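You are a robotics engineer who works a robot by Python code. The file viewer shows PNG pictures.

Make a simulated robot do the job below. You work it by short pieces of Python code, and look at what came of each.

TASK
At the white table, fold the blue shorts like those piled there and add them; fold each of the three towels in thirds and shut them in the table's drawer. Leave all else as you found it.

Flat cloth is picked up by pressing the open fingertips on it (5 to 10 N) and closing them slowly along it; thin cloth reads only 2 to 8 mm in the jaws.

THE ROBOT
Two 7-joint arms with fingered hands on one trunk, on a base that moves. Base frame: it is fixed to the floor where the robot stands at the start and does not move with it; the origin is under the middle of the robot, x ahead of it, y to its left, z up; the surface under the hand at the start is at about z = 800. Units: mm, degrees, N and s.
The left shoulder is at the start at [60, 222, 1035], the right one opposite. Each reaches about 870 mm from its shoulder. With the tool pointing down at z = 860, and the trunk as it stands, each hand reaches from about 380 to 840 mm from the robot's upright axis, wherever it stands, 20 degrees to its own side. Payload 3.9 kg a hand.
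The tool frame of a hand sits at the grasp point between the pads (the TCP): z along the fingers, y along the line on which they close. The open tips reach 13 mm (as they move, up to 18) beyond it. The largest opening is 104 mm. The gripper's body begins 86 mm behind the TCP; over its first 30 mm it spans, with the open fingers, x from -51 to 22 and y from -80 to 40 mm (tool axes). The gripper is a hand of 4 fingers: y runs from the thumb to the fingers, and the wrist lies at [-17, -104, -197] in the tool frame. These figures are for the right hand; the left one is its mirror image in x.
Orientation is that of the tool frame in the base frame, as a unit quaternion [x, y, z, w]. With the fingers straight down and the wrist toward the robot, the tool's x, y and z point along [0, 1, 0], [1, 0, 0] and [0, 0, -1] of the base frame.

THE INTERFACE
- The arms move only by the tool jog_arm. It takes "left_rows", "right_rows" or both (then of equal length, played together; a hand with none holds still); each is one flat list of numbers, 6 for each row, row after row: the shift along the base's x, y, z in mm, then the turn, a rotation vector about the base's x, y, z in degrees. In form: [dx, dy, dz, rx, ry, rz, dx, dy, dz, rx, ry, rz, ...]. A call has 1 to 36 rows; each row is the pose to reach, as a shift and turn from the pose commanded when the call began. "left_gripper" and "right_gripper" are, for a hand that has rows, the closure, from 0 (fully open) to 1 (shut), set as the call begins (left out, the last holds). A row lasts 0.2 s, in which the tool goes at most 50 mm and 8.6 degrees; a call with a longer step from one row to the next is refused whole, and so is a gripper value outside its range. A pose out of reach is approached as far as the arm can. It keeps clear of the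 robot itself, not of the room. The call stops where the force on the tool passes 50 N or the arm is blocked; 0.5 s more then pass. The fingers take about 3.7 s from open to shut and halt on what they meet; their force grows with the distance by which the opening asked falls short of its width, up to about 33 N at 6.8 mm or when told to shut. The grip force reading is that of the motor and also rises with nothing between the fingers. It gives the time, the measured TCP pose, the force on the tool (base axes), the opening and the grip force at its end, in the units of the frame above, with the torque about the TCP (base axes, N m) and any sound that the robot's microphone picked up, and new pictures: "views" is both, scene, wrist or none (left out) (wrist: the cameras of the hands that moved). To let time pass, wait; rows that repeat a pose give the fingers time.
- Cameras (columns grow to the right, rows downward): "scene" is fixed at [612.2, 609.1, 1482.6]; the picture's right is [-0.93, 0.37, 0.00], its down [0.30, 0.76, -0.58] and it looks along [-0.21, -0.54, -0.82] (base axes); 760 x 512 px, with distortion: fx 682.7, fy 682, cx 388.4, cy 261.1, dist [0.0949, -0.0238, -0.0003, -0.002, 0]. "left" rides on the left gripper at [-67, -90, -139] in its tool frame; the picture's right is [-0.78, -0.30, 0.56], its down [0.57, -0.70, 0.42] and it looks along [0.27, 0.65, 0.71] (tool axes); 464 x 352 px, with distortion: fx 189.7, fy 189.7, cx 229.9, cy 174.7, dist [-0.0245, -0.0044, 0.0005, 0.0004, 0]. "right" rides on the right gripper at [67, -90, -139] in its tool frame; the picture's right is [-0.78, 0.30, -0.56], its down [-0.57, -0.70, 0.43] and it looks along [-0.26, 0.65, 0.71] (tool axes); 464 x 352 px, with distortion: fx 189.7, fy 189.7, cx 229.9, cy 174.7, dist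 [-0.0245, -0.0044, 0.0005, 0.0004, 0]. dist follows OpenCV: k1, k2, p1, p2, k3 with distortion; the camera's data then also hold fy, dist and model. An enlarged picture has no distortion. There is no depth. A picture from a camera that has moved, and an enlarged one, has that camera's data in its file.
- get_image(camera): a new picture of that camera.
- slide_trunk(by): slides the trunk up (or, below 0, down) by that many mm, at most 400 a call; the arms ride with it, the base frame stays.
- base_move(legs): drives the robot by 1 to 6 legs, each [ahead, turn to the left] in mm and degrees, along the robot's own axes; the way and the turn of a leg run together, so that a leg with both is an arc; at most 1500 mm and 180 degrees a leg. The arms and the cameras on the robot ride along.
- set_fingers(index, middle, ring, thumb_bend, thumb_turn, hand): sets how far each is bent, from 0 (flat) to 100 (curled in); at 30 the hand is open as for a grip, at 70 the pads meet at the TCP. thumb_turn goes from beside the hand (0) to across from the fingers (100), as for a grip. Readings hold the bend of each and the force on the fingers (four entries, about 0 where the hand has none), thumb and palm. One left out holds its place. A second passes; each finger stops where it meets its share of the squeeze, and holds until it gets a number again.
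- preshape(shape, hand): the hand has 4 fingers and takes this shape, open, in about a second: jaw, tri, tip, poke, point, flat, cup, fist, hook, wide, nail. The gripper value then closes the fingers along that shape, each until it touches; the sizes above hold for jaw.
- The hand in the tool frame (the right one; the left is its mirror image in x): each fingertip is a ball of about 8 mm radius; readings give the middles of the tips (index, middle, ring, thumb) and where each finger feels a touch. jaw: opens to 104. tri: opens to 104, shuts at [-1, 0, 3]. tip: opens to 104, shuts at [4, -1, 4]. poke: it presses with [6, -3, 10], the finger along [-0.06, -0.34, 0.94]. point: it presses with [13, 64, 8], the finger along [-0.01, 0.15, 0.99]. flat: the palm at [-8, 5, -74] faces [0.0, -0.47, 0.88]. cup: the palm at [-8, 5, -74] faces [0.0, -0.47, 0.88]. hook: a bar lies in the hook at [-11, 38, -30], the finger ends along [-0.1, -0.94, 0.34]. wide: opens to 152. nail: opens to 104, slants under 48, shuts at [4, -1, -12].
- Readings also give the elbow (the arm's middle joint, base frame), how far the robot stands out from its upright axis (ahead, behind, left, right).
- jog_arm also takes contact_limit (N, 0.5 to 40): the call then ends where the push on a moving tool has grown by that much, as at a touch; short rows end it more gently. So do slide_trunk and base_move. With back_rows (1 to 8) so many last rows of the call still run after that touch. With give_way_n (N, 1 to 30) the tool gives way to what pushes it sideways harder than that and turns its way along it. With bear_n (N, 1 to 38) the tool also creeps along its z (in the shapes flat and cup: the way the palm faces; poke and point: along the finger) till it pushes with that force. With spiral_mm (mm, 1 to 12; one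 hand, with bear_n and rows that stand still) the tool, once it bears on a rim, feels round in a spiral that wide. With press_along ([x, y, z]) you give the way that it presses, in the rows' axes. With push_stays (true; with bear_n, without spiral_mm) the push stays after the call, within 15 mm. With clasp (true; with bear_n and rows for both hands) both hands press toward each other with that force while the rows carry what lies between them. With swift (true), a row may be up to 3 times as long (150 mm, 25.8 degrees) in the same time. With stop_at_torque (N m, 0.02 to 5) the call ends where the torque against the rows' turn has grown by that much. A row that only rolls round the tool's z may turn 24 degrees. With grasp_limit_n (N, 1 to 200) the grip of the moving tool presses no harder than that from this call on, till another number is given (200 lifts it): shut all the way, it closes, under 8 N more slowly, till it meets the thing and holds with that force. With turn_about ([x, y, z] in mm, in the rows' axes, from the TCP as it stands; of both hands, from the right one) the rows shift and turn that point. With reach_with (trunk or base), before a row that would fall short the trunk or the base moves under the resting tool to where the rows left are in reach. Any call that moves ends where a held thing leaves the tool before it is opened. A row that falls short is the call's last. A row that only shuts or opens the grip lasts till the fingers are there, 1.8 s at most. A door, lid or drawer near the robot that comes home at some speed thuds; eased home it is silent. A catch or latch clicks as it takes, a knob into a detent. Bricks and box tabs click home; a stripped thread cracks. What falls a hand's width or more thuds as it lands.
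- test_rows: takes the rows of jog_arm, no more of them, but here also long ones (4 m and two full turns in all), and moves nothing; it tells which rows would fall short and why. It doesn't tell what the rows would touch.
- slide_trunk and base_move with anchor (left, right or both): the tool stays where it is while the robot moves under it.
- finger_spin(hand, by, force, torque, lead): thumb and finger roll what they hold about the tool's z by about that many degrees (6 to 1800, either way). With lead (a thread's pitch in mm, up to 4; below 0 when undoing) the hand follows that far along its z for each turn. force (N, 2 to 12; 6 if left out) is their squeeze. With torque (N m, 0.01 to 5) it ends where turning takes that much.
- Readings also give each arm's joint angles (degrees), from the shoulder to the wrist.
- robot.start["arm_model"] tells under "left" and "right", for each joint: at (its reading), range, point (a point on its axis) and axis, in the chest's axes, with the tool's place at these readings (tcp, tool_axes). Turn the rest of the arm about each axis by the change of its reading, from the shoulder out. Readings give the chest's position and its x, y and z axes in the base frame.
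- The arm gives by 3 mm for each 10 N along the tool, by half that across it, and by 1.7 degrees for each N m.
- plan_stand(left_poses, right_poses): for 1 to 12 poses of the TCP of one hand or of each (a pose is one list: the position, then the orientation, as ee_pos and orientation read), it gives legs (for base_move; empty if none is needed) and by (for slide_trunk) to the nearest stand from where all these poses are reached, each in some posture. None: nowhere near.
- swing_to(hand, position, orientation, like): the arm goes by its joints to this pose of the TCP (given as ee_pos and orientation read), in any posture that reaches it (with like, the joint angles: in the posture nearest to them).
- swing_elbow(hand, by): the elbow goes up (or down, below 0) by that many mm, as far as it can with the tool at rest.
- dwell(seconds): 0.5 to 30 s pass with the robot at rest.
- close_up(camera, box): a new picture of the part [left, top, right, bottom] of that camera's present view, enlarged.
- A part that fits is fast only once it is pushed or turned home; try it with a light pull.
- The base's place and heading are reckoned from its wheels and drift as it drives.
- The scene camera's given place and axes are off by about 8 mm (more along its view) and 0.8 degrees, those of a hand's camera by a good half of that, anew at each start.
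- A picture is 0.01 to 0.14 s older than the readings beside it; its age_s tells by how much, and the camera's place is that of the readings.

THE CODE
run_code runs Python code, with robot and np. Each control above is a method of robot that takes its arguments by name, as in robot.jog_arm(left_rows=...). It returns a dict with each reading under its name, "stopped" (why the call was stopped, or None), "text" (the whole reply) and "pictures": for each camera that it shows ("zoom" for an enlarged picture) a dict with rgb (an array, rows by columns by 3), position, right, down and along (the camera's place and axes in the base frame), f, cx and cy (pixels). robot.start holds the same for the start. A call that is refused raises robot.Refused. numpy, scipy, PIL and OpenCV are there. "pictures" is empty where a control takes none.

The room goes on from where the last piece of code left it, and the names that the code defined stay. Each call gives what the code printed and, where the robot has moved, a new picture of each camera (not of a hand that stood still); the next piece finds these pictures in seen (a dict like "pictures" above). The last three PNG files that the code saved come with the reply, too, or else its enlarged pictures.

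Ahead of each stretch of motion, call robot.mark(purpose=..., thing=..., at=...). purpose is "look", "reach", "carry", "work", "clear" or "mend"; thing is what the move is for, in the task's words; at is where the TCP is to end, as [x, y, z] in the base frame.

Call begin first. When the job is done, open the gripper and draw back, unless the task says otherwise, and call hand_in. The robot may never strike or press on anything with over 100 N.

Request:
begin()

```text
The code runs in /workdir/runs/start0.
time: 0.0
left_ee_pos: [352.9, 467.3, 1022.3]
left_orientation: [0.708, 0.706, 0.0, 0.0]
left_contact_force: [0.0, 0.0, 0.0]
left_torque: [0.0, 0.0, 0.0]
left_width: 103.7
left_grip_force: 0.1
left_shape: jaw
left_bend: [30.0, 30.0, 30.0, 30.0, 98.0]
left_finger forces: [0.0, 0.0, 0.0, 0.1, 0.1, 0.1]
left_fingertips: [[-11.2, 59.2, 2.7], [10.9, 59.8, 4.4], [35.4, 59.8, -0.2], [-0.1, -59.7, 0.8]]
left_joint angles: [-28.2, 69.5, 70.3, 131.2, 92.6, -97.3, 17.4]
left_elbow: [-4.0, 499.0, 973.1]
right_ee_pos: [575.7, 31.7, 946.5]
right_orientation: [0.708, 0.706, -0.003, 0.002]
right_contact_force: [0.0, 0.0, 0.0]
right_torque: [0.0, 0.0, 0.0]
right_width: 103.7
right_grip_force: 0.0
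right_shape: jaw
right_bend: [30.0, 30.0, 30.0, 30.0, 98.0]
right_finger forces: [0.1, 0.0, 0.0, 0.0, 0.0, 0.0]
right_fingertips: [[11.6, 59.1, 3.2], [-11.3, 59.6, 4.1], [-35.0, 59.2, -0.6], [-0.9, -60.2, 1.1]]
right_joint angles: [94.7, 43.8, -67.2, 89.8, -112.3, 84.5, -113.9]
right_elbow: [360.1, -306.9, 1117.0]
trunk travel left (down, up): [-486.0, 454.0]
robot x, y, heading: [0.5, -1.4, -0.4]
stands out: [650.0, 240.0, 560.0, 370.0]
chest position: [-0.0, 0.2, 1032.8]
chest axes: [[1.0, 0.0, -0.0001], [0.0, 1.0, -0.0002], [0.0001, 0.0002, 1.0]]
at 0 s; pictures: scene, right, left
```

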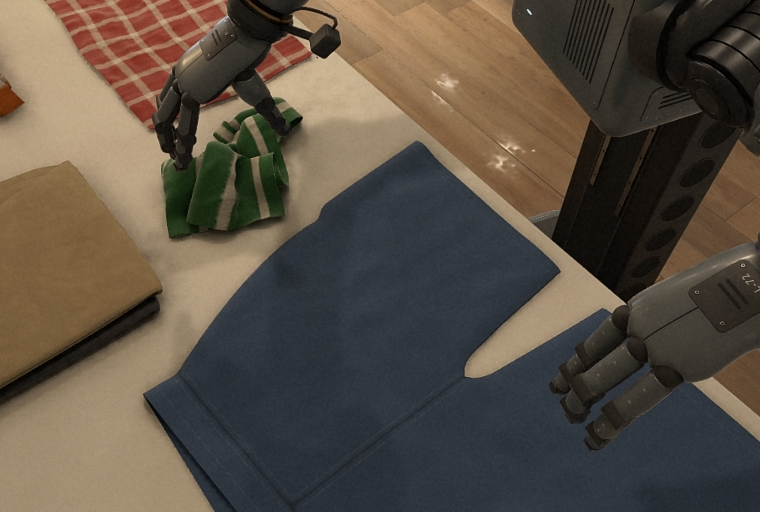

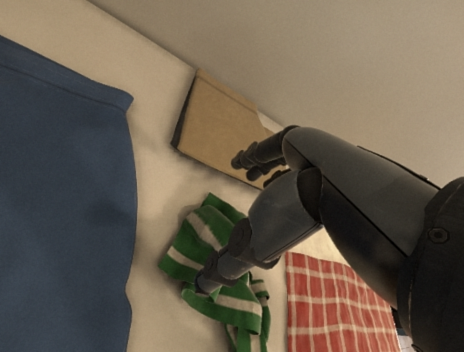

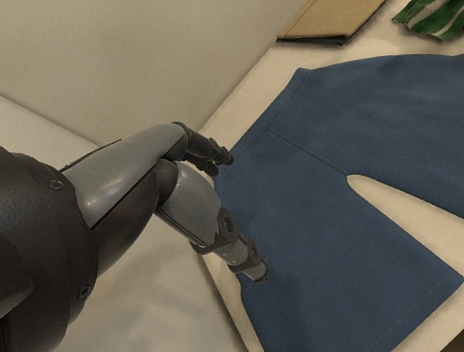

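```python
import numpy as np, cv2, json
from PIL import Image
S=robot.start
print(S.keys())
for k,v in S['pictures'].items():
    print(k,{a:(b if a!='rgb' else b.shape) for a,b in v.items()})
print(S['arm_model'])
print([m for m in dir(robot) if not m.startswith('_')])
print(S['text'])
```

```text
dict_keys(['stopped', 'text', 'time', 'left_ee_pos', 'left_orientation', 'left_contact_force', 'left_torque', 'left_width', 'left_grip_force', 'left_shape', 'left_bend', 'left_finger forces', 'left_fingertips', 'left_joint angles', 'left_elbow', 'right_ee_pos', 'right_orientation', 'right_contact_force', 'right_torque', 'right_width', 'right_grip_force', 'right_shape', 'right_bend', 'right_finger forces', 'right_fingertips', 'right_joint angles', 'right_elbow', 'trunk travel left (down, up)', 'robot x, y, heading', 'stands out', 'chest position', 'chest axes', 'pictures', 'arm_model'])
scene {'position': array([ 612.2,  609.1, 1482.6]), 'right': array([-0.9284,  0.3715,  0.    ]), 'down': array([ 0.303 ,  0.7574, -0.5784]), 'along': array([-0.2149, -0.537 , -0.8158]), 'f': 682.7, 'cx': 388.4, 'cy': 261.1, 'fy': 682.0, 'dist': array([ 0.0949, -0.0238, -0.0003, -0.002 ,  0.    ]), 'model': 'radial', 'age_s': 0.034, 'rgb': (512, 760, 3)}
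right {'position': array([ 486.9,   99.8, 1085.6]), 'right': array([ 0.2956, -0.7726,  0.562 ]), 'down': array([-0.703 , -0.5742, -0.4197]), 'along': array([ 0.6469, -0.271 , -0.7128]), 'f': 189.7, 'cx': 229.9, 'cy': 174.7, 'fy': 189.7, 'dist': array([-0.0245, -0.0044,  0.0005,  0.0004,  0.    ]), 'model': 'radial', 'age_s': 0.028, 'rgb': (352, 464, 3)}
left {'position': array([ 263.2,  400.5, 1162.4]), 'right': array([-0.2986, -0.7746, -0.5575]), 'down': array([-0.7004,  0.5746, -0.4233]), 'along': array([ 0.6483,  0.2641, -0.7141]), 'f': 189.7, 'cx': 229.9, 'cy': 174.7, 'fy': 189.7, 'dist': array([-0.0245, -0.0044,  0.0005,  0.0004,  0.    ]), 'model': 'radial', 'age_s': 0.043, 'rgb': (352, 464, 3)}
{'left': {'at': [-28.22, 69.47, 70.3, 131.19, 92.6, -97.27, 17.37], 'range': [[-66.0, 170.0], [-23.0, 147.0], [-147.0, 147.0], [2.0, 144.0], [-164.0, 164.0], [-115.0, 115.0], [-172.0, 172.0]], 'point': [[69.9, 153.4, 0.1], [60.1, 222.2, 2.4], [35.0, 301.5, -21.9], [-4.2, 498.8, -59.6], [76.1, 494.6, 19.8], [248.4, 484.0, 186.3], [281.5, 483.9, 142.4]], 'axis': [[0.0, -0.9553, -0.2957], [0.8812, 0.1398, -0.4517], [0.2893, -0.915, 0.2812], [0.7035, 0.0041, -0.7107], [-0.679, 0.299, -0.6704], [-0.2415, -0.9534, -0.1806], [-0.6017, 0.0011, 0.7987]], 'slides': [False, False, False, False, False, False, False], 'tcp': [352.7, 467.1, -10.2], 'tool_axes': [[0.0032, 1.0, 0.001], [1.0, -0.0032, -0.0001], [-0.0001, 0.001, -1.0]]}, 'right': {'at': [94.69, 43.77, -67.16, 89.82, -112.25, 84.48, -113.85], 'range': [[-66.0, 170.0], [-23.0, 147.0], [-147.0, 147.0], [2.0, 144.0], [-164.0, 164.0], [-115.0, 115.0], [-172.0, 172.0]], 'point': [[69.9, -153.7, 0.1], [90.3, -216.6, 21.3], [167.6, -251.9, 38.8], [359.4, -306.8, 84.5], [427.5, -219.7, 107.8], [471.1, 16.1, 110.7], [504.2, 15.7, 66.8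]], 'axis': [[0.0, -0.9554, 0.2954], [0.082, -0.2944, -0.9522], [0.8913, -0.4058, 0.2022], [-0.2487, -0.0646, 0.9664], [0.3819, 0.9104, 0.1592], [-0.7297, 0.4027, -0.5527], [0.6013, -0.0069, -0.799]], 'slides': [False, False, False, False, False, False, False], 'tcp': [575.5, 31.3, -86.0], 'tool_axes': [[0.0027, 1.0, -0.0066], [1.0, -0.0027, -0.0006], [-0.0006, -0.0066, -1.0]]}}
['Refused', 'start']
time: 0.0
left_ee_pos: [352.9, 467.3, 1022.3]
left_orientation: [0.708, 0.706, 0.0, 0.0]
left_contact_force: [0.0, 0.0, 0.0]
left_torque: [0.0, 0.0, 0.0]
left_width: 103.7
left_grip_force: 0.1
left_shape: jaw
left_bend: [30.0, 30.0, 30.0, 30.0, 98.0]
left_finger forces: [0.0, 0.0, 0.0, 0.1, 0.1, 0.1]
left_fingertips: [[-11.2, 59.2, 2.7], [10.9, 59.8, 4.4], [35.4, 59.8, -0.2], [-0.1, -59.7, 0.8]]
left_joint angles: [-28.2, 69.5, 70.3, 131.2, 92.6, -97.3, 17.4]
left_elbow: [-4.0, 499.0, 973.1]
right_ee_pos: [575.7, 31.7, 946.5]
right_orientation: [0.708, 0.706, -0.003, 0.002]
right_contact_force: [0.0, 0.0, 0.0]
right_torque: [0.0, 0.0, 0.0]
right_width: 103.7
right_grip_force: 0.0
right_shape: jaw
right_bend: [30.0, 30.0, 30.0, 30.0, 98.0]
right_finger forces: [0.1, 0.0, 0.0, 0.0, 0.0, 0.0]
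right_fingertips: [[11.6, 59.1, 3.2], [-11.3, 59.6, 4.1], [-35.0, 59.2, -0.6], [-0.9, -60.2, 1.1]]
right_joint angles: [94.7, 43.8, -67.2, 89.8, -112.3, 84.5, -113.9]
right_elbow: [360.1, -306.9, 1117.0]
trunk travel left (down, up): [-486.0, 454.0]
robot x, y, heading: [0.5, -1.4, -0.4]
stands out: [650.0, 240.0, 560.0, 370.0]
chest position: [-0.0, 0.2, 1032.8]
chest axes: [[1.0, 0.0, -0.0001], [0.0, 1.0, -0.0002], [0.0001, 0.0002, 1.0]]
at 0 s; pictures: none, as the robot has not moved
```

```python
from scipy.spatial.transform import Rotation as Rot
def K_(p):
    return np.array([[p['f'],0,p['cx']],[0,p.get('fy',p['f']),p['cy']],[0,0,1.]]), np.array(p.get('dist',np.zeros(5)),float)
def Rm(p): return np.array([p['right'],p['down'],p['along']],float)
def ray(p,u,v):
    K,d=K_(p)
    x=cv2.undistortPoints(np.array([[[u,v]]],float),K,d)[0,0]
    r=Rm(p).T@np.array([x[0],x[1],1.]); return r/np.linalg.norm(r)
def bp(p,u,v,z=800):
    r=ray(p,u,v); o=np.array(p['position'],float)
    return o+r*(z-o[2])/r[2]
def proj(p,P):
    P=np.atleast_2d(np.array(P,float)); K,d=K_(p)
    c=(P-np.array(p['position']))@Rm(p).T
    zz=np.where(c[:,2]>1,c[:,2],np.nan)
    x=c[:,0]/zz;y=c[:,1]/zz;r2=x*x+y*y
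    k1,k2,p1,p2,k3=d
    f=1+k1*r2+k2*r2**2+k3*r2**3
    xd=x*f+2*p1*x*y+p2*(r2+2*x*x); yd=y*f+p1*(r2+2*y*y)+2*p2*x*y
    uv=np.stack([K[0,0]*xd+K[0,2],K[1,1]*yd+K[1,2]],1)
    uv[r2>3.5]=np.nan
    return uv
def tri(obs):
    A=np.zeros((3,3));b=np.zeros(3)
    for p,u,v in obs:
        r=ray(p,u,v);M=np.eye(3)-np.outer(r,r);A+=M;b+=M@np.array(p['position'])
    X=np.linalg.solve(A,b)
    return X,[float(np.linalg.norm(np.cross(X-np.array(p['position']),ray(p,u,v)))) for p,u,v in obs]
def top(p,xr=(200,1100),yr=(-500,800),z=800,s=1.0,grid=100,fn=None):
    # image: up=+x, left=+y
    xs=np.arange(xr[1],xr[0],-1/s); ys=np.arange(yr[1],yr[0],-1/s)
    X,Y=np.meshgrid(xs,ys,indexing='ij')
    uv=proj(p,np.stack([X.ravel(),Y.ravel(),np.full(X.size,z)],1))
    uv=np.nan_to_num(uv,nan=-100).astype(np.float32)
    im=cv2.remap(np.ascontiguousarray(p['rgb']),uv[:,0].reshape(X.shape),uv[:,1].reshape(X.shape),cv2.INTER_CUBIC)
    im=im.copy()
    if grid:
        ov=im.copy()
        for x in range(int(np.ceil(xr[0]/grid)*grid),int(xr[1])+1,grid):
            r=int((xr[1]-x)*s); cv2.line(ov,(0,r),(im.shape[1],r),(255,255,255),1)
        for y in range(int(np.ceil(yr[0]/grid)*grid),int(yr[1])+1,grid):
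            c=int((yr[1]-y)*s); cv2.line(ov,(c,0),(c,im.shape[0]),(255,255,255),1)
        im=cv2.addWeighted(im,0.75,ov,0.25,0)
        for x in range(int(np.ceil(xr[0]/grid)*grid),int(xr[1])+1,grid):
            r=int((xr[1]-x)*s); cv2.putText(im,str(x),(2,r-2),0,0.4,(255,255,0),1)
        for y in range(int(np.ceil(yr[0]/grid)*grid),int(yr[1])+1,grid):
            c=int((yr[1]-y)*s); cv2.putText(im,str(y),(c+2,12),0,0.4,(0,255,255),1)
    if fn: Image.fromarray(im).save(fn)
    return im
def bright(im,g=0.7): return (255*(im/255.)**g).astype(np.uint8)
def save(im,fn,g=1.0,s=1):
    im=bright(im,g)
    if s!=1: im=cv2.resize(im,None,fx=s,fy=s,interpolation=cv2.INTER_CUBIC)
    Image.fromarray(im).save(fn)
P0=S['pictures']
for k in P0: save(top(P0[k],xr=(100,1200),yr=(-700,900),s=0.7),f'top_{k}.png',0.8)
```

```text
at 0 s; pictures: top_scene.png, top_right.png, top_left.png
```

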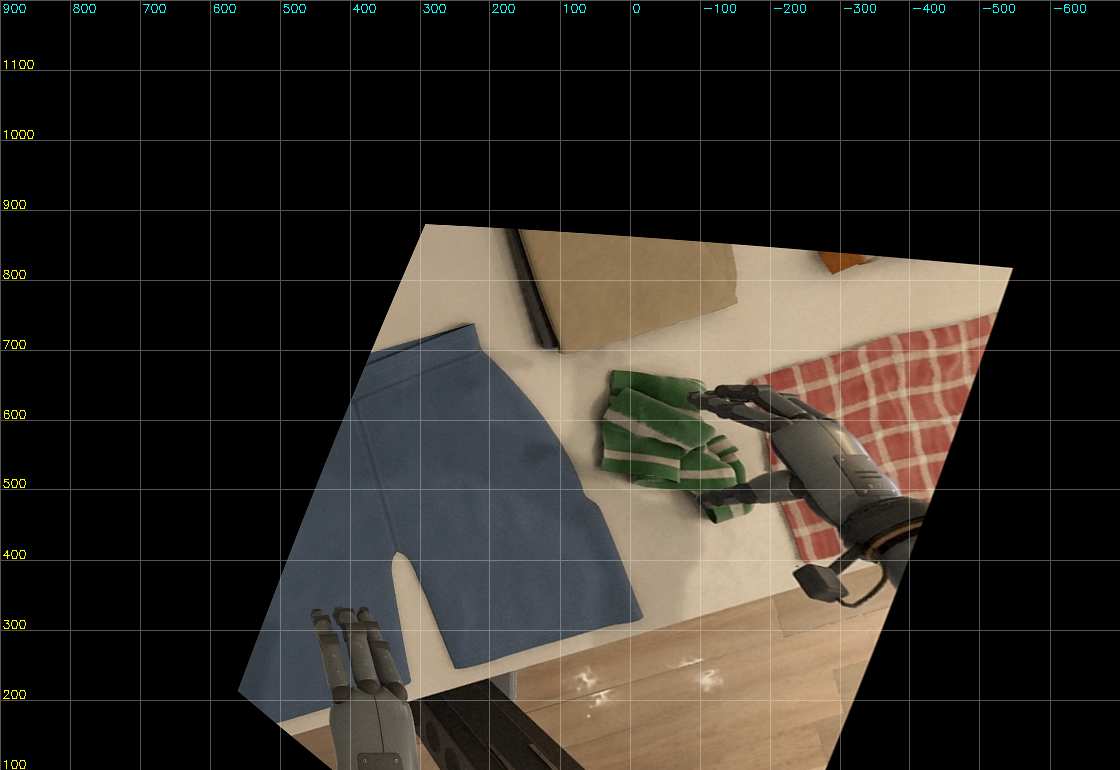

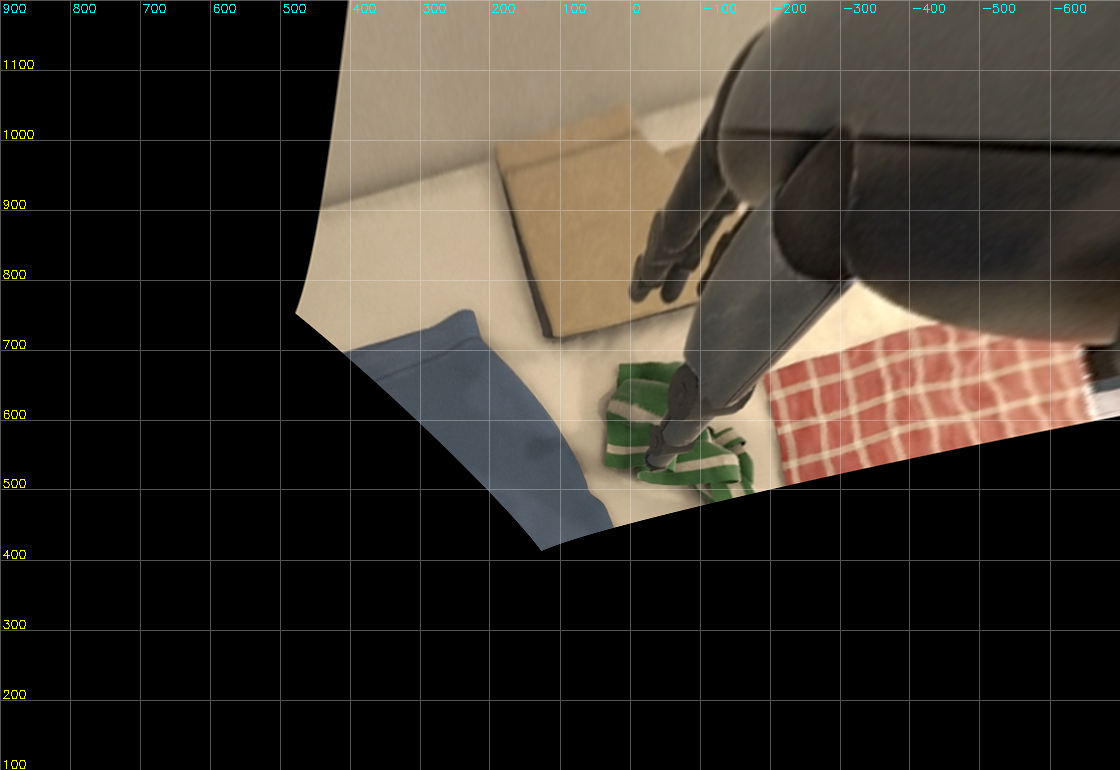

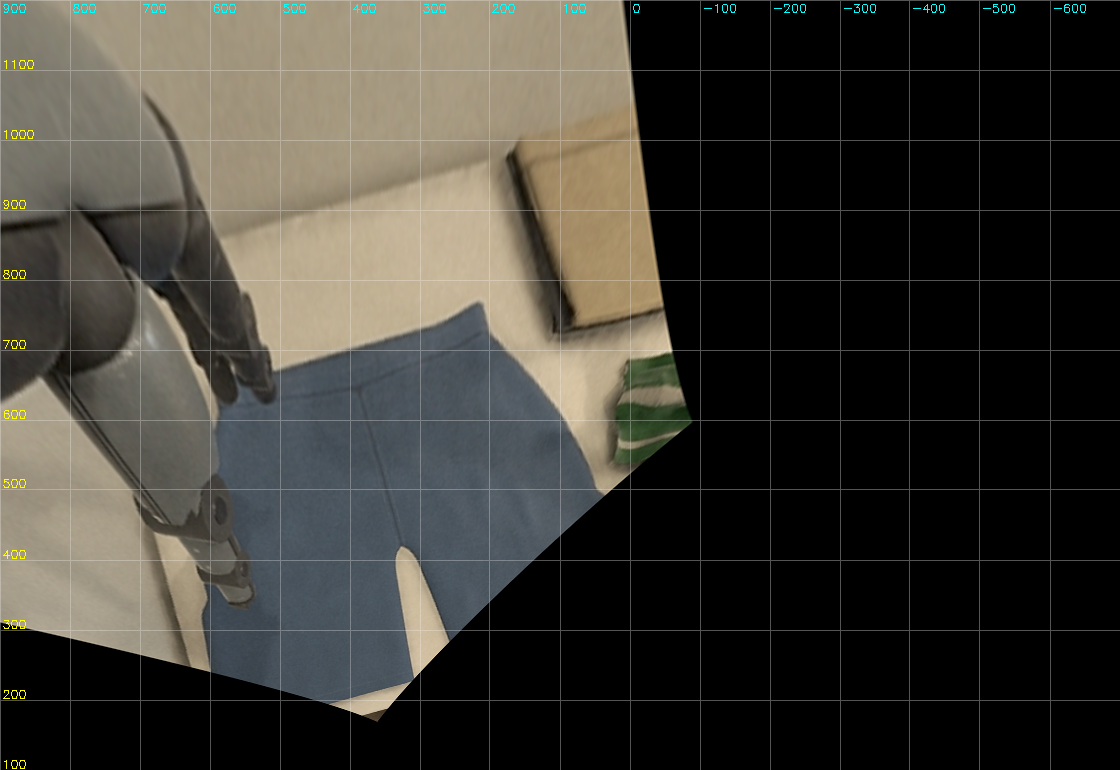

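```python
def cu(cam,box,fn=None,g=0.75):
    r=robot.close_up(camera=cam,box=list(box)); p=r['pictures']['zoom']
    if fn: save(p['rgb'],fn,g)
    return p
z1=cu('scene',(0,120,260,420),'a.png')
z2=cu('right',(150,50,330,200),'b.png')
z3=cu('left',(255,0,415,90),'c.png')
print({a:(b if a!='rgb' else b.shape) for a,b in z1.items()})
```

```text
{'position': array([ 612.2,  609.1, 1482.6]), 'right': array([-0.9284,  0.3715,  0.    ]), 'down': array([ 0.303 ,  0.7574, -0.5784]), 'along': array([-0.2149, -0.537 , -0.8158]), 'f': 1171.1, 'cx': 659.3, 'cy': 240.3, 'age_s': 0.034, 'rgb': (511, 760, 3)}
at 0 s; pictures: a.png, b.png, c.png
```

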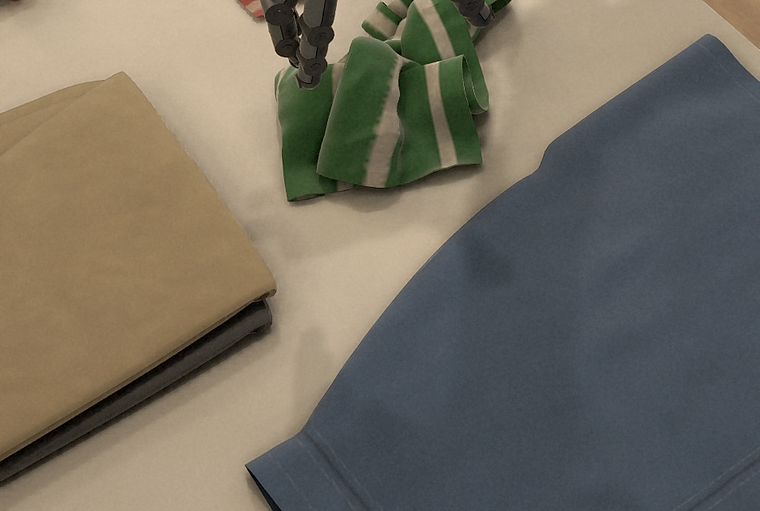

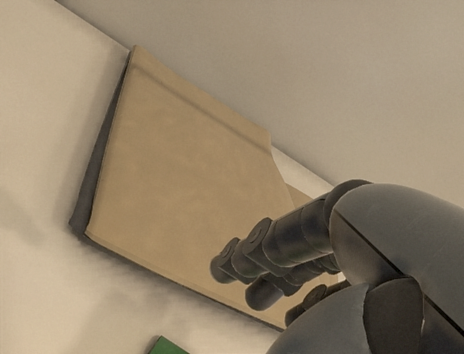

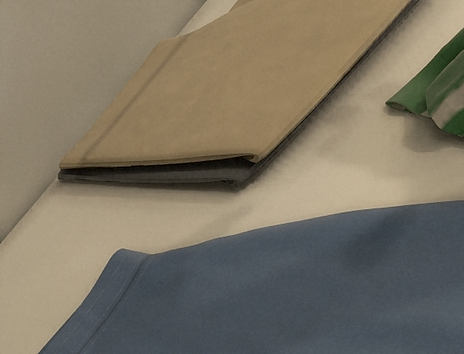

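```python
z4=cu('right',(270,210,464,352),'a.png')
z5=cu('scene',(0,0,360,260),'b.png')
z6=cu('left',(0,0,464,352),'c.png')
```

```text
at 0 s; pictures: a.png, b.png, c.png
```

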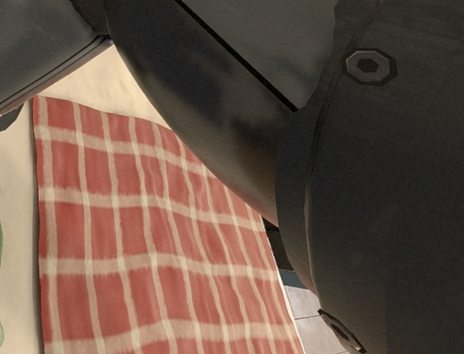

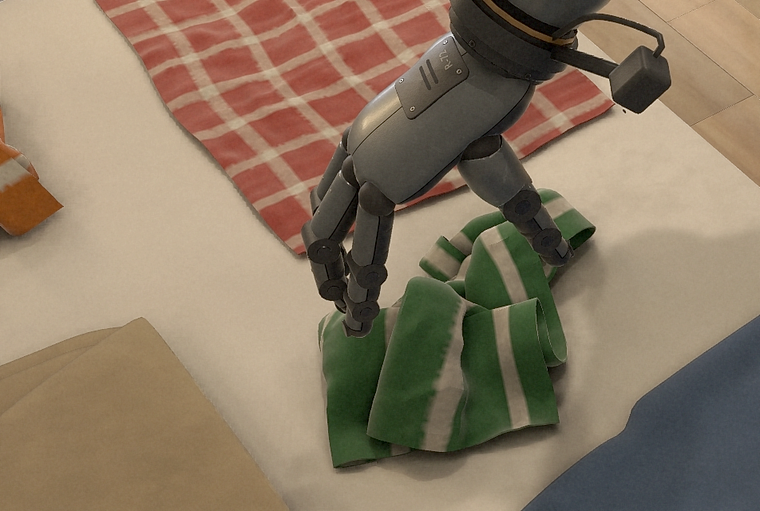

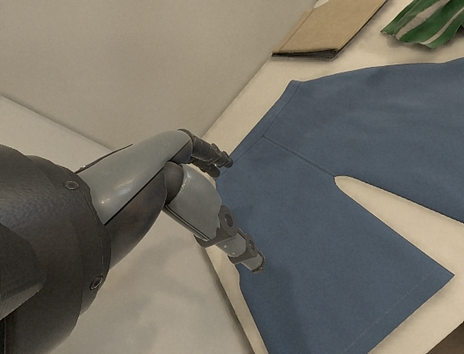

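```python
zs=cu('scene',(120,330,300,450),'a.png')
zr=cu('right',(90,60,200,160),'b.png')
zl=cu('left',(260,10,370,100),'c.png')
```

```text
at 0 s; pictures: a.png, b.png, c.png
```

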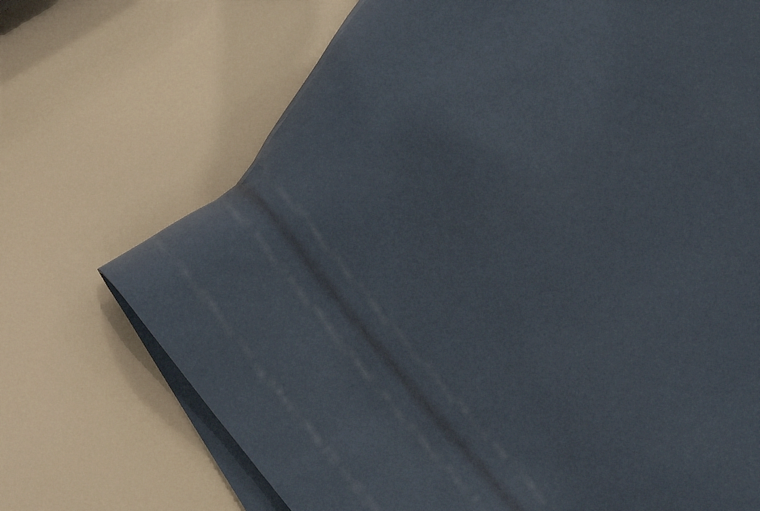

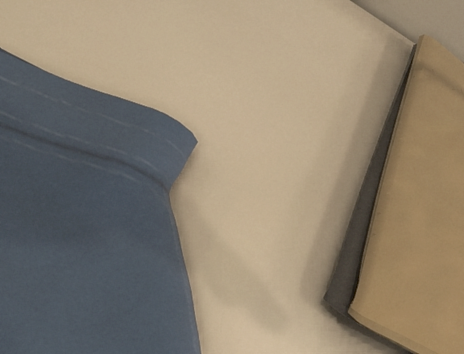

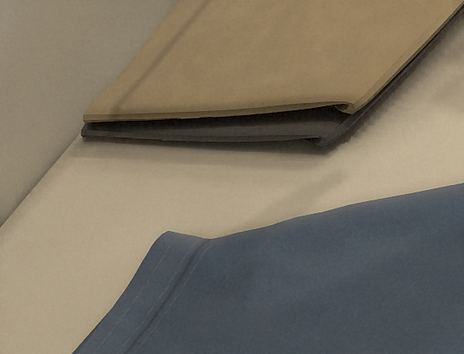

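```python
np.set_printoptions(precision=1,suppress=True)
sc,rc,lc=P0['scene'],P0['right'],P0['left']
F={'waist':[(zs,99,268),(zr,197,142),(zl,167,232)],
'wb':[(zs,240,181),(zr,170,192),(zl,212,239)],
'tanfar':[(zr,422,35),(zl,84,113)],
'tannear':[(zr,348,312),(zl,352,113),(z1,275,290)],
'graynear':[(zr,323,303),(zl,325,147),(z1,270,322)],
'crotch':[(sc,466,377),(lc,348,176)],
'hem_in_L':[(sc,605,309),(lc,463,279)],
'redcorner':[(z5,303,257),(z4,35,95)]}
for k,o in F.items():
    X,e=tri(o); print(k,X,np.array(e),[bp(*q)[:2] for q in o])
e1=[bp(sc,*q) for q in [(340,55),(430,133),(530,221),(600,281),(720,381),(759,415)]]
print(np.array(e1))
a=np.array(e1)[:,:2]; c=np.polyfit(a[:,1],a[:,0],1); print(c*1, np.degrees(np.arctan(c[0])))
```

```text
waist [741.5 221.6 811.3] [8.4 4.7 4.6] [array([738.5, 223.4]), array([754.8, 222.6]), array([764.3, 212. ])]
wb [704.1 210.1 810.5] [8.7 5.  4.2] [array([700.5, 212.6]), array([716.6, 211. ]), array([722.6, 200.2])]
tanfar [930.5 181.7 833.8] [0.2 0.2] [array([989.5, 192.5]), array([999.6, 159.1])]
tannear [695.5 111.4 826.4] [4.2 3.3 7.2] [array([721.1, 109.4]), array([733.1,  84. ]), array([695.6, 100. ])]
graynear [705.4 124.2 810.2] [3.4 3.6 6.7] [array([716. , 122.3]), array([722.8, 111.8]), array([703.8, 124.6])]
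crotch [413.8 332.2 805.4] [5. 5.] [array([411.4, 335.3]), array([418. , 326.2])]
hem_in_L [229.  315.8 806.4] [3.2 3.2] [array([224.6, 316.3]), array([229.5, 311.2])]
redcorner [ 655.2 -171.4  810. ] [9.1 9.1] [array([ 654.2, -169.1]), array([ 666.9, -194.7])]
[[ 356.7 -229.8  800. ]
 [ 295.7  -23.9  800. ]
 [ 241.5  168.6  800. ]
 [ 208.9  280.6  800. ]
 [ 161.1  437.9  800. ]
 [ 149.   483.4  800. ]]
[ -0.3 289.7] -16.231037878159874
at 0 s; pictures: none, as the robot has not moved
```

```python
TH=np.radians(16.2)
def RT(): return Rot.from_rotvec([0,0,TH]).as_matrix()
def T2B(P): return np.array(P,float)@RT().T
def B2T(P): return np.array(P,float)@RT()
def pT(p):
    q=dict(p)
    for k in ('position','right','down','along'): q[k]=B2T(p[k])
    return q
def topT(p,ur=(200,1050),vr=(-850,650),z=803,s=0.75,grid=100,fn=None,g=0.75):
    im=top(pT(p),ur,vr,z,s,grid)
    if fn: save(im,fn,g)
    return im
topT(sc,fn='a.png'); topT(lc,fn='b.png',z=806); topT(rc,fn='c.png',z=828)
for k,o in F.items(): print(k,B2T(tri(o)[0]))
for nm,q in dict(hemR_out=(417,141),hemR_in=(559,270),hemL_in=(605,309),crotch=(466,377),wcenter=(297,505),waistR=(144,394)).items(): print(nm,B2T(bp(sc,*q,805)))
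print('wall corner',B2T(ray(lc,50,121)),B2T(ray(lc,2,96)),B2T(lc['position']))
```

```text
waist [773.9   5.9 811.3]
wb [734.8   5.3 810.5]
tanfar [944.3 -85.1 833.8]
tannear [699.  -87.1 826.4]
graynear [712.  -77.5 810.2]
crotch [490.  203.6 805.4]
hem_in_L [308.  239.4 806.4]
redcorner [ 581.3 -347.4  810. ]
hemR_out [ 305.  -100.8  805. ]
hemR_in [308.7 172.  805. ]
hemL_in [307.3 242.3 805. ]
crotch [490.6 208.7 805. ]
wcenter [708.  208.2 805. ]
waistR [770.7  12.6 805. ]
wall corner [ 0.9  0.4 -0. ] [0.9 0.3 0.1] [ 364.5  311.2 1162.4]
at 0 s; pictures: a.png, b.png, c.png
```

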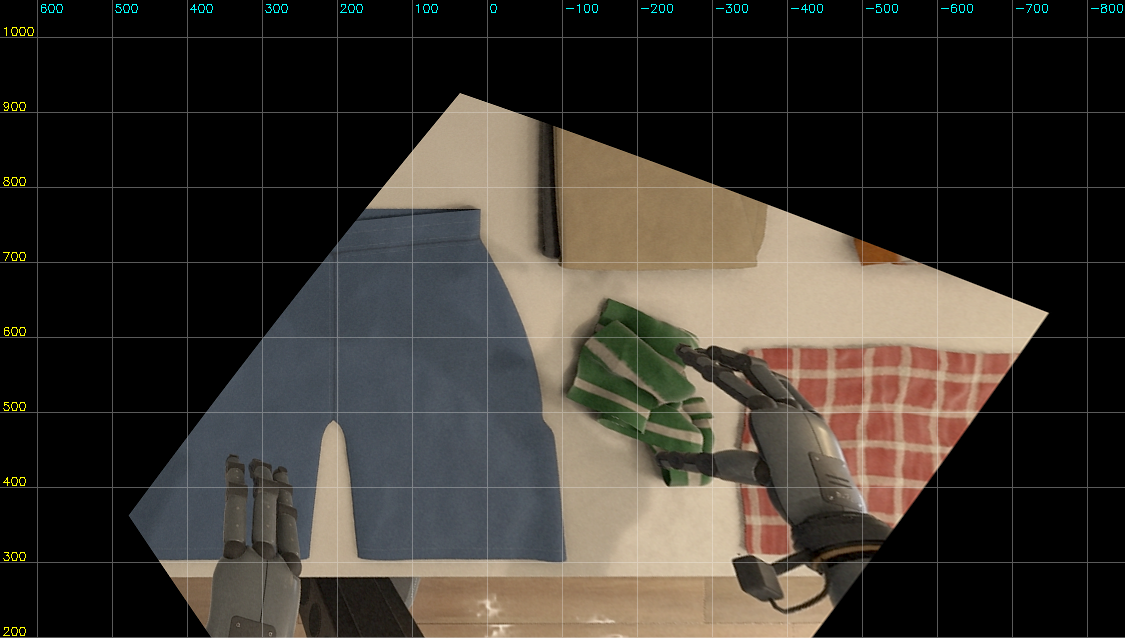

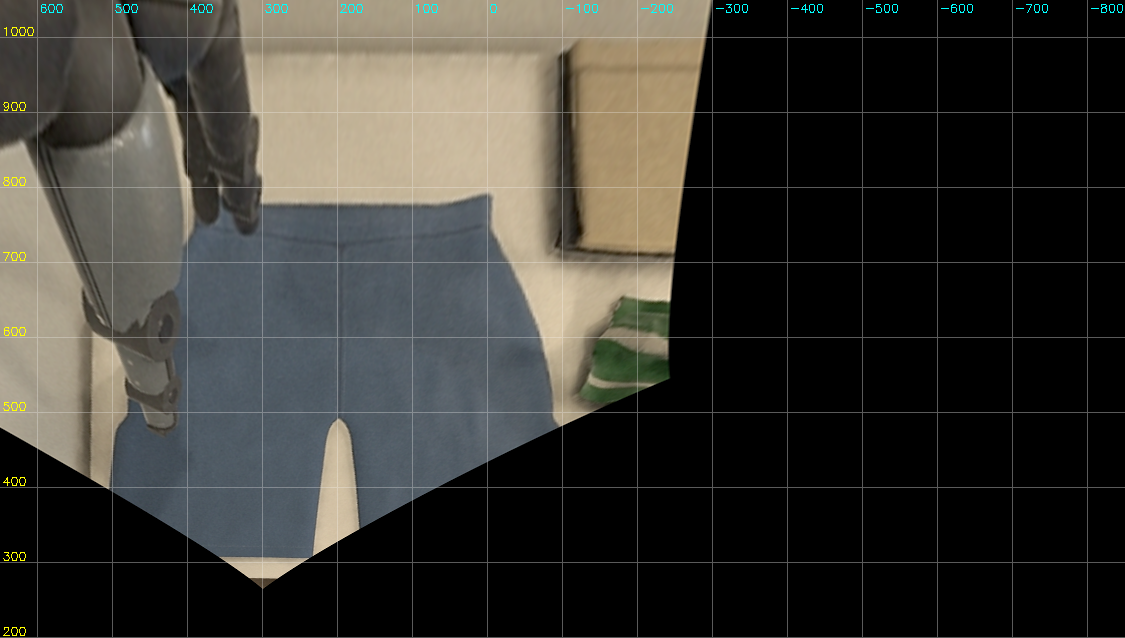

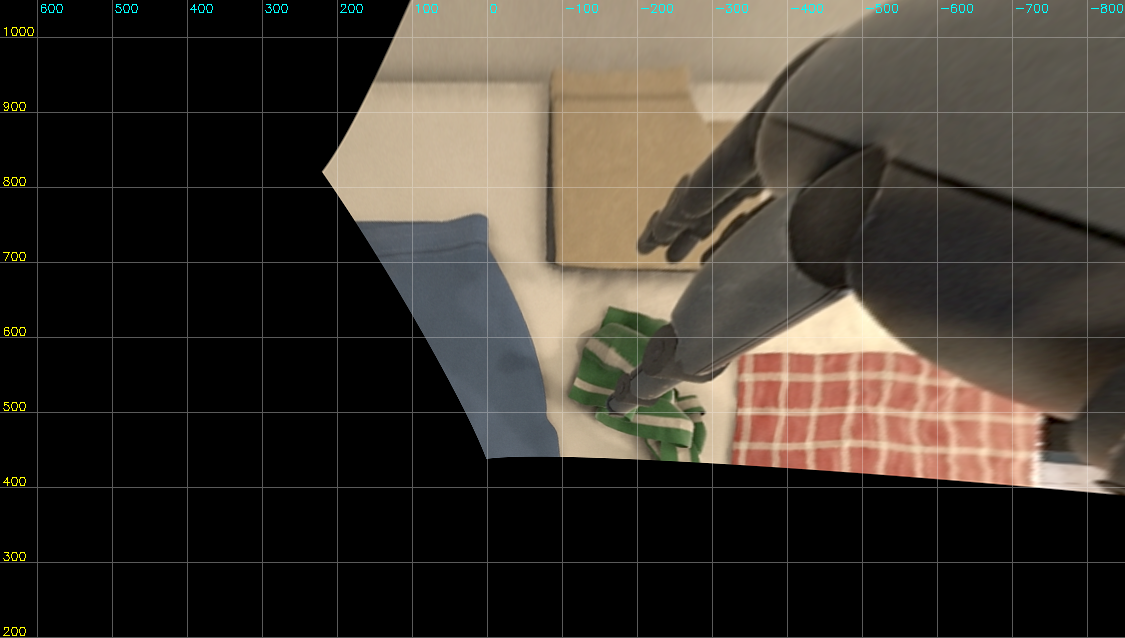

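```python
za=cu('left',(0,60,160,180),'a.png',0.9)
zb=cu('left',(150,200,330,352),'b.png',0.9)
zc=cu('scene',(480,0,760,330),'c.png',0.6)
```

```text
at 0 s; pictures: a.png, b.png, c.png
```

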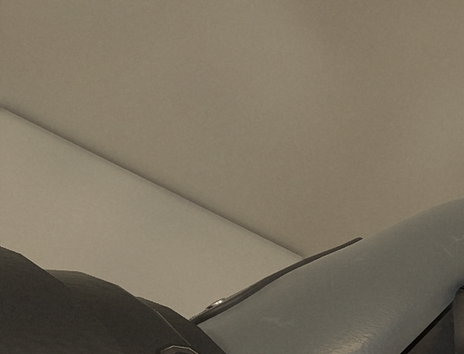

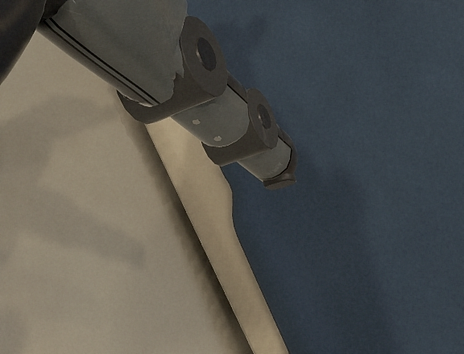

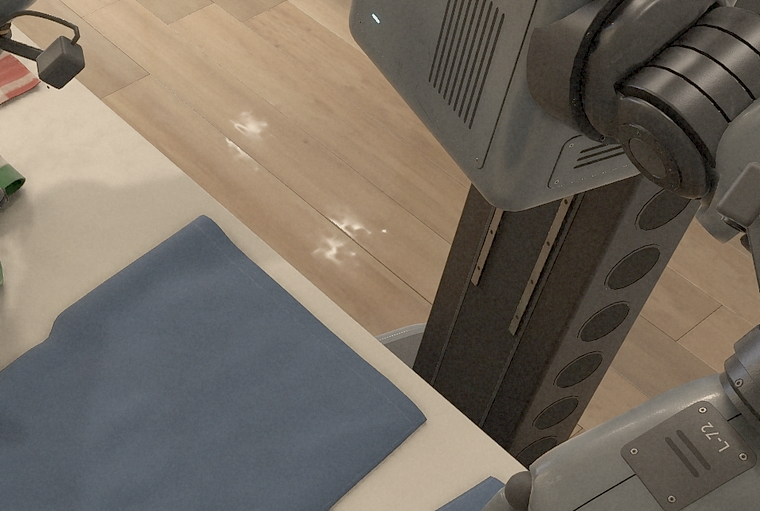

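```python
np.set_printoptions(precision=3,suppress=True)
for q in [(2,107),(150,182),(300,257)]:
    r=B2T(ray(za,*q)); print(r, r[1]/r[0])
np.set_printoptions(precision=1,suppress=True)
print('left edge',[B2T(bp(zb,*q,800)) for q in [(146,127),(200,240),(254,352)]])
print('shorts edge',[B2T(bp(zb,*q,803)) for q in [(232,195),(233,225),(288,352)]])
print('back edge',[B2T(bp(zl,*q,800)) for q in [(2,225),(78,137)]],[B2T(bp(zr,*q,800)) for q in [(352,2),(412,41)]])
for z in (800,850,900,950): print(z,bp(zc,500,211,z),bp(zc,352,35,z),bp(zc,630,182,z))
for z in (100,200,300): print(z,bp(zc,380,335,z),bp(zc,425,324,z))
AM=S['arm_model']
def fk(side,q):
    m=AM[side]; T=np.eye(4); pts=[]
    for i in range(7):
        a=np.array(m['axis'][i]);a=a/np.linalg.norm(a);p=np.array(m['point'][i])
        pts.append(T[:3,:3]@p+T[:3,3])
        R=Rot.from_rotvec(a*np.radians(q[i]-m['at'][i])).as_matrix()
        Ti=np.eye(4);Ti[:3,:3]=R;Ti[:3,3]=p-R@p;T=T@Ti
    return T[:3,:3]@np.array(m['tcp'])+T[:3,3],T[:3,:3]@np.array(m['tool_axes']).T,np.array(pts)
from scipy.optimize import least_squares
def ik(side,p,R,q0,w=0.02,elb=None,we=0.0):
    rg=np.array(AM[side]['range']); q0=np.array(q0,float)
    def f(q):
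        P,RR,pts=fk(side,q)
        r=[P-p,np.degrees(Rot.from_matrix(RR@R.T).as_rotvec())*3,w*(q-q0)]
        if elb is not None: r.append(we*(pts[3]-elb))
        return np.concatenate(r)
    s=least_squares(f,np.clip(q0,rg[:,0]+2.1,rg[:,1]-2.1),bounds=(rg[:,0]+2,rg[:,1]-2))
    P,RR,pts=fk(side,s.x)
    return s.x,np.linalg.norm(P-p),np.degrees(Rot.from_matrix(RR@R.T).magnitude()),pts
for sd in ('left','right'):
    P,R,pts=fk(sd,AM[sd]['at']); print(pts, np.linalg.norm(np.diff(pts,axis=0),axis=1))
print(robot.test_rows(left_rows=[100,-150,0,0,0,0])['text'])
```

```text
[0.929 0.349 0.121] 0.37530696000736397
[ 0.936  0.352 -0.017] 0.37624840812974075
[ 0.915  0.344 -0.21 ] 0.3758780648517197
left edge [array([608.2, 530.4, 800. ]), array([490.7, 531.8, 800. ]), array([410.1, 532.4, 800. ])]
shorts edge [array([496. , 484.1, 803. ]), array([478.9, 496.7, 803. ]), array([396.3, 507.1, 803. ])]
back edge [array([985.8,   9.4, 800. ]), array([984. , -97.3, 800. ])] [array([987.5, -37.5, 800. ]), array([988.6, -85.4, 800. ])]
800 [ 69.2  77.4 800. ] [  72.4 -199.9  800. ] [-61.9  89.6 800. ]
850 [108.9 116.4 850. ] [ 111.9 -140.6  850. ] [-12.5 127.7 850. ]
900 [148.7 155.3 900. ] [151.5 -81.4 900. ] [ 36.8 165.7 900. ]
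950 [188.5 194.3 950. ] [191.  -22.1 950. ] [ 86.2 203.8 950. ]
100 [-145.4 -293.   100. ] [-226.7 -285.9  100. ]
200 [ -90.6 -227.7  200. ] [-166.1 -221.2  200. ]
300 [ -35.8 -162.5  300. ] [-105.4 -156.4  300. ]
[[ 69.9 153.4   0.1]
 [ 60.1 222.2   2.4]
 [ 35.  301.5 -21.9]
 [ -4.2 498.8 -59.6]
 [ 76.1 494.6  19.8]
 [248.4 484.  186.3]
 [281.5 483.9 142.4]] [ 69.5  86.7 204.7 113.  239.8  55. ]
[[  69.9 -153.7    0.1]
 [  90.3 -216.6   21.3]
 [ 167.6 -251.9   38.8]
 [ 359.4 -306.8   84.5]
 [ 427.5 -219.7  107.8]
 [ 471.1   16.1  110.7]
 [ 504.2   15.7   66.8]] [ 69.4  86.8 204.7 113.  239.8  55. ]
every row is in reach
left fingertips at the last pose, as now bent (base frame): [[512.0, 305.0, 1019.0], [513.0, 328.0, 1018.0], [513.0, 352.0, 1023.0], [393.0, 317.0, 1022.0]]
at 0 s; pictures: scene
```

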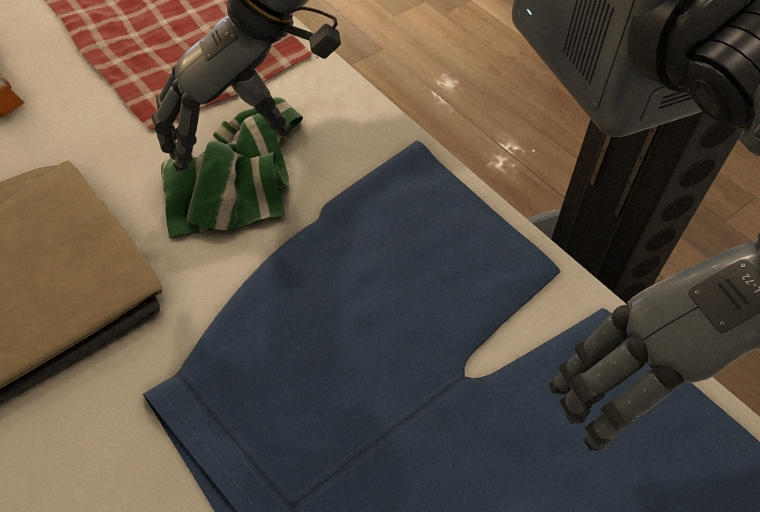

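```python
R0=np.array([[0,1,0],[1,0,0],[0,0,-1.]]).T
def Rz(a): return Rot.from_rotvec([0,0,np.radians(a)]).as_matrix()
def Rx(a): return Rot.from_rotvec([np.radians(a),0,0]).as_matrix()
def Ry(a): return Rot.from_rotvec([0,np.radians(a),0]).as_matrix()
def ori(yaw,pitch=0,roll=0):
    # table frame; pitch>0: fingers lean forward (along tool y); roll>0: fingers lean to the left
    return Rz(yaw)@Ry(-pitch)@Rx(roll)@R0
def fam(side,P,R,C,psi,zc,n=14,seed=0,show=True):
    rng=np.random.default_rng(seed); out=[]
    Rc=Rz(psi); o=np.array([C[0],C[1],zc])
    p=Rc.T@(np.array(P,float)-o); Rr=Rc.T@R
    sg=1 if side=='left' else -1
    base=np.array(AM[side]['at'])
    for ez in np.linspace(-300,200,6):
        q,e,a,pts=ik(side,p,Rr,base,w=0.01,elb=np.array([150,sg*400,ez]),we=0.02)
        q,e,a,pts=ik(side,p,Rr,q,w=0.005)
        el=Rc@pts[3]+o
        if show: print(side,q.round(),'err %.0f %.0f'%(e,a),'elbow',el.round(),'wr',(Rc@pts[5]+o).round())
        out.append((q,e,a,el))
    return out
fam('left',B2T(S['left_ee_pos']),ori(-16.2),(0,0),-16.2,1033);print()
q=np.array(AM['left']['at'])
for t in np.linspace(0,1,6):
    p=np.array(AM['left']['tcp'])+t*np.array([80,-250,0]); q,e,a,pts=ik('left',p,R0,q); print(q.round(),B2T(pts[3]).round())
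for C,psi,zc in [((45,10),45,1130)]:
    print(C,psi,zc)
    fam('left',(335,475,808),ori(45),C,psi,zc)
    fam('right',(745,385,808),ori(70),C,psi,zc)
```

```text
left [  -6.   62.   59.  132.   84. -113.   17.] err 0 0 elbow [199. 452. 918.] wr [ 374.  396. 1219.]
left [  -6.   62.   59.  132.   84. -113.   17.] err 0 0 elbow [199. 452. 918.] wr [ 374.  396. 1219.]
left [  -6.   62.   59.  132.   84. -113.   17.] err 0 0 elbow [199. 452. 918.] wr [ 374.  396. 1219.]
left [  -6.   62.   59.  132.   84. -113.   17.] err 0 0 elbow [199. 452. 918.] wr [ 374.  396. 1219.]
left [-39.  72.  76. 131.  96. -91.  17.] err 0 0 elbow [ 110.  485. 1002.] wr [ 374.  396. 1219.]
left [-64.  74.  91. 130. 103. -77.  15.] err 0 0 elbow [  69.  483. 1065.] wr [ 374.  396. 1219.]

[-28.  69.  70. 131.  93. -97.  18.] [135. 480. -60.]
[-28.  73.  68. 137.  93. -95.  27.] [147. 482. -44.]
[-27.  79.  65. 140.  93. -91.  36.] [163. 483. -18.]
[-37.  90.  71. 142.  95. -83.  45.] [171. 481.  36.]
[-48. 100.  80. 142.  95. -77.  54.] [191. 466.  85.]
[-48. 111.  80. 141.  94. -75.  63.] [225. 442. 117.]
(45, 10) 45 1130
left [-64. 145.  36. 126.  23. -30. 121.] err 56 8 elbow [ -79.  464. 1265.] wr [ 185.  439. 1037.]
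left [-64. 145.  36. 126.  23. -30. 121.] err 56 8 elbow [ -79.  464. 1265.] wr [ 185.  439. 1037.]
left [-64. 145.  36. 126.  23. -30. 121.] err 56 8 elbow [ -79.  464. 1265.] wr [ 185.  439. 1037.]
left [-64. 145.  36. 126.  23. -30. 121.] err 56 8 elbow [ -79.  464. 1265.] wr [ 185.  439. 1037.]
left [-64. 145.  36. 126.  23. -30. 121.] err 56 8 elbow [ -79.  464. 1265.] wr [ 185.  439. 1037.]
left [-64. 145.  36. 126.  23. -30. 121.] err 56 8 elbow [ -79.  464. 1265.] wr [ 185.  439. 1037.]
right [  77.   52.  -95.   56.  -90.   27. -170.] err 15 13 elbow [ 545.  -12. 1130.] wr [665. 280. 996.]
right [  77.   52.  -95.   56.  -90.   27. -170.] err 15 13 elbow [ 545.  -12. 1130.] wr [665. 280. 996.]
right [  77.   52.  -95.   56.  -90.   27. -170.] err 15 13 elbow [ 545.  -12. 1130.] wr [665. 280. 996.]
right [  77.   52.  -95.   56.  -90.   27. -170.] err 15 13 elbow [ 545.  -12. 1130.] wr [665. 280. 996.]
right [  77.   52.  -95.   56.  -90.   27. -170.] err 15 13 elbow [ 545.  -12. 1130.] wr [665. 280. 996.]
right [  77.   52.  -95.   56.  -90.   27. -170.] err 15 13 elbow [ 545.  -12. 1130.] wr [665. 280. 996.]
at 0 s; pictures: none, as the robot has not moved
```

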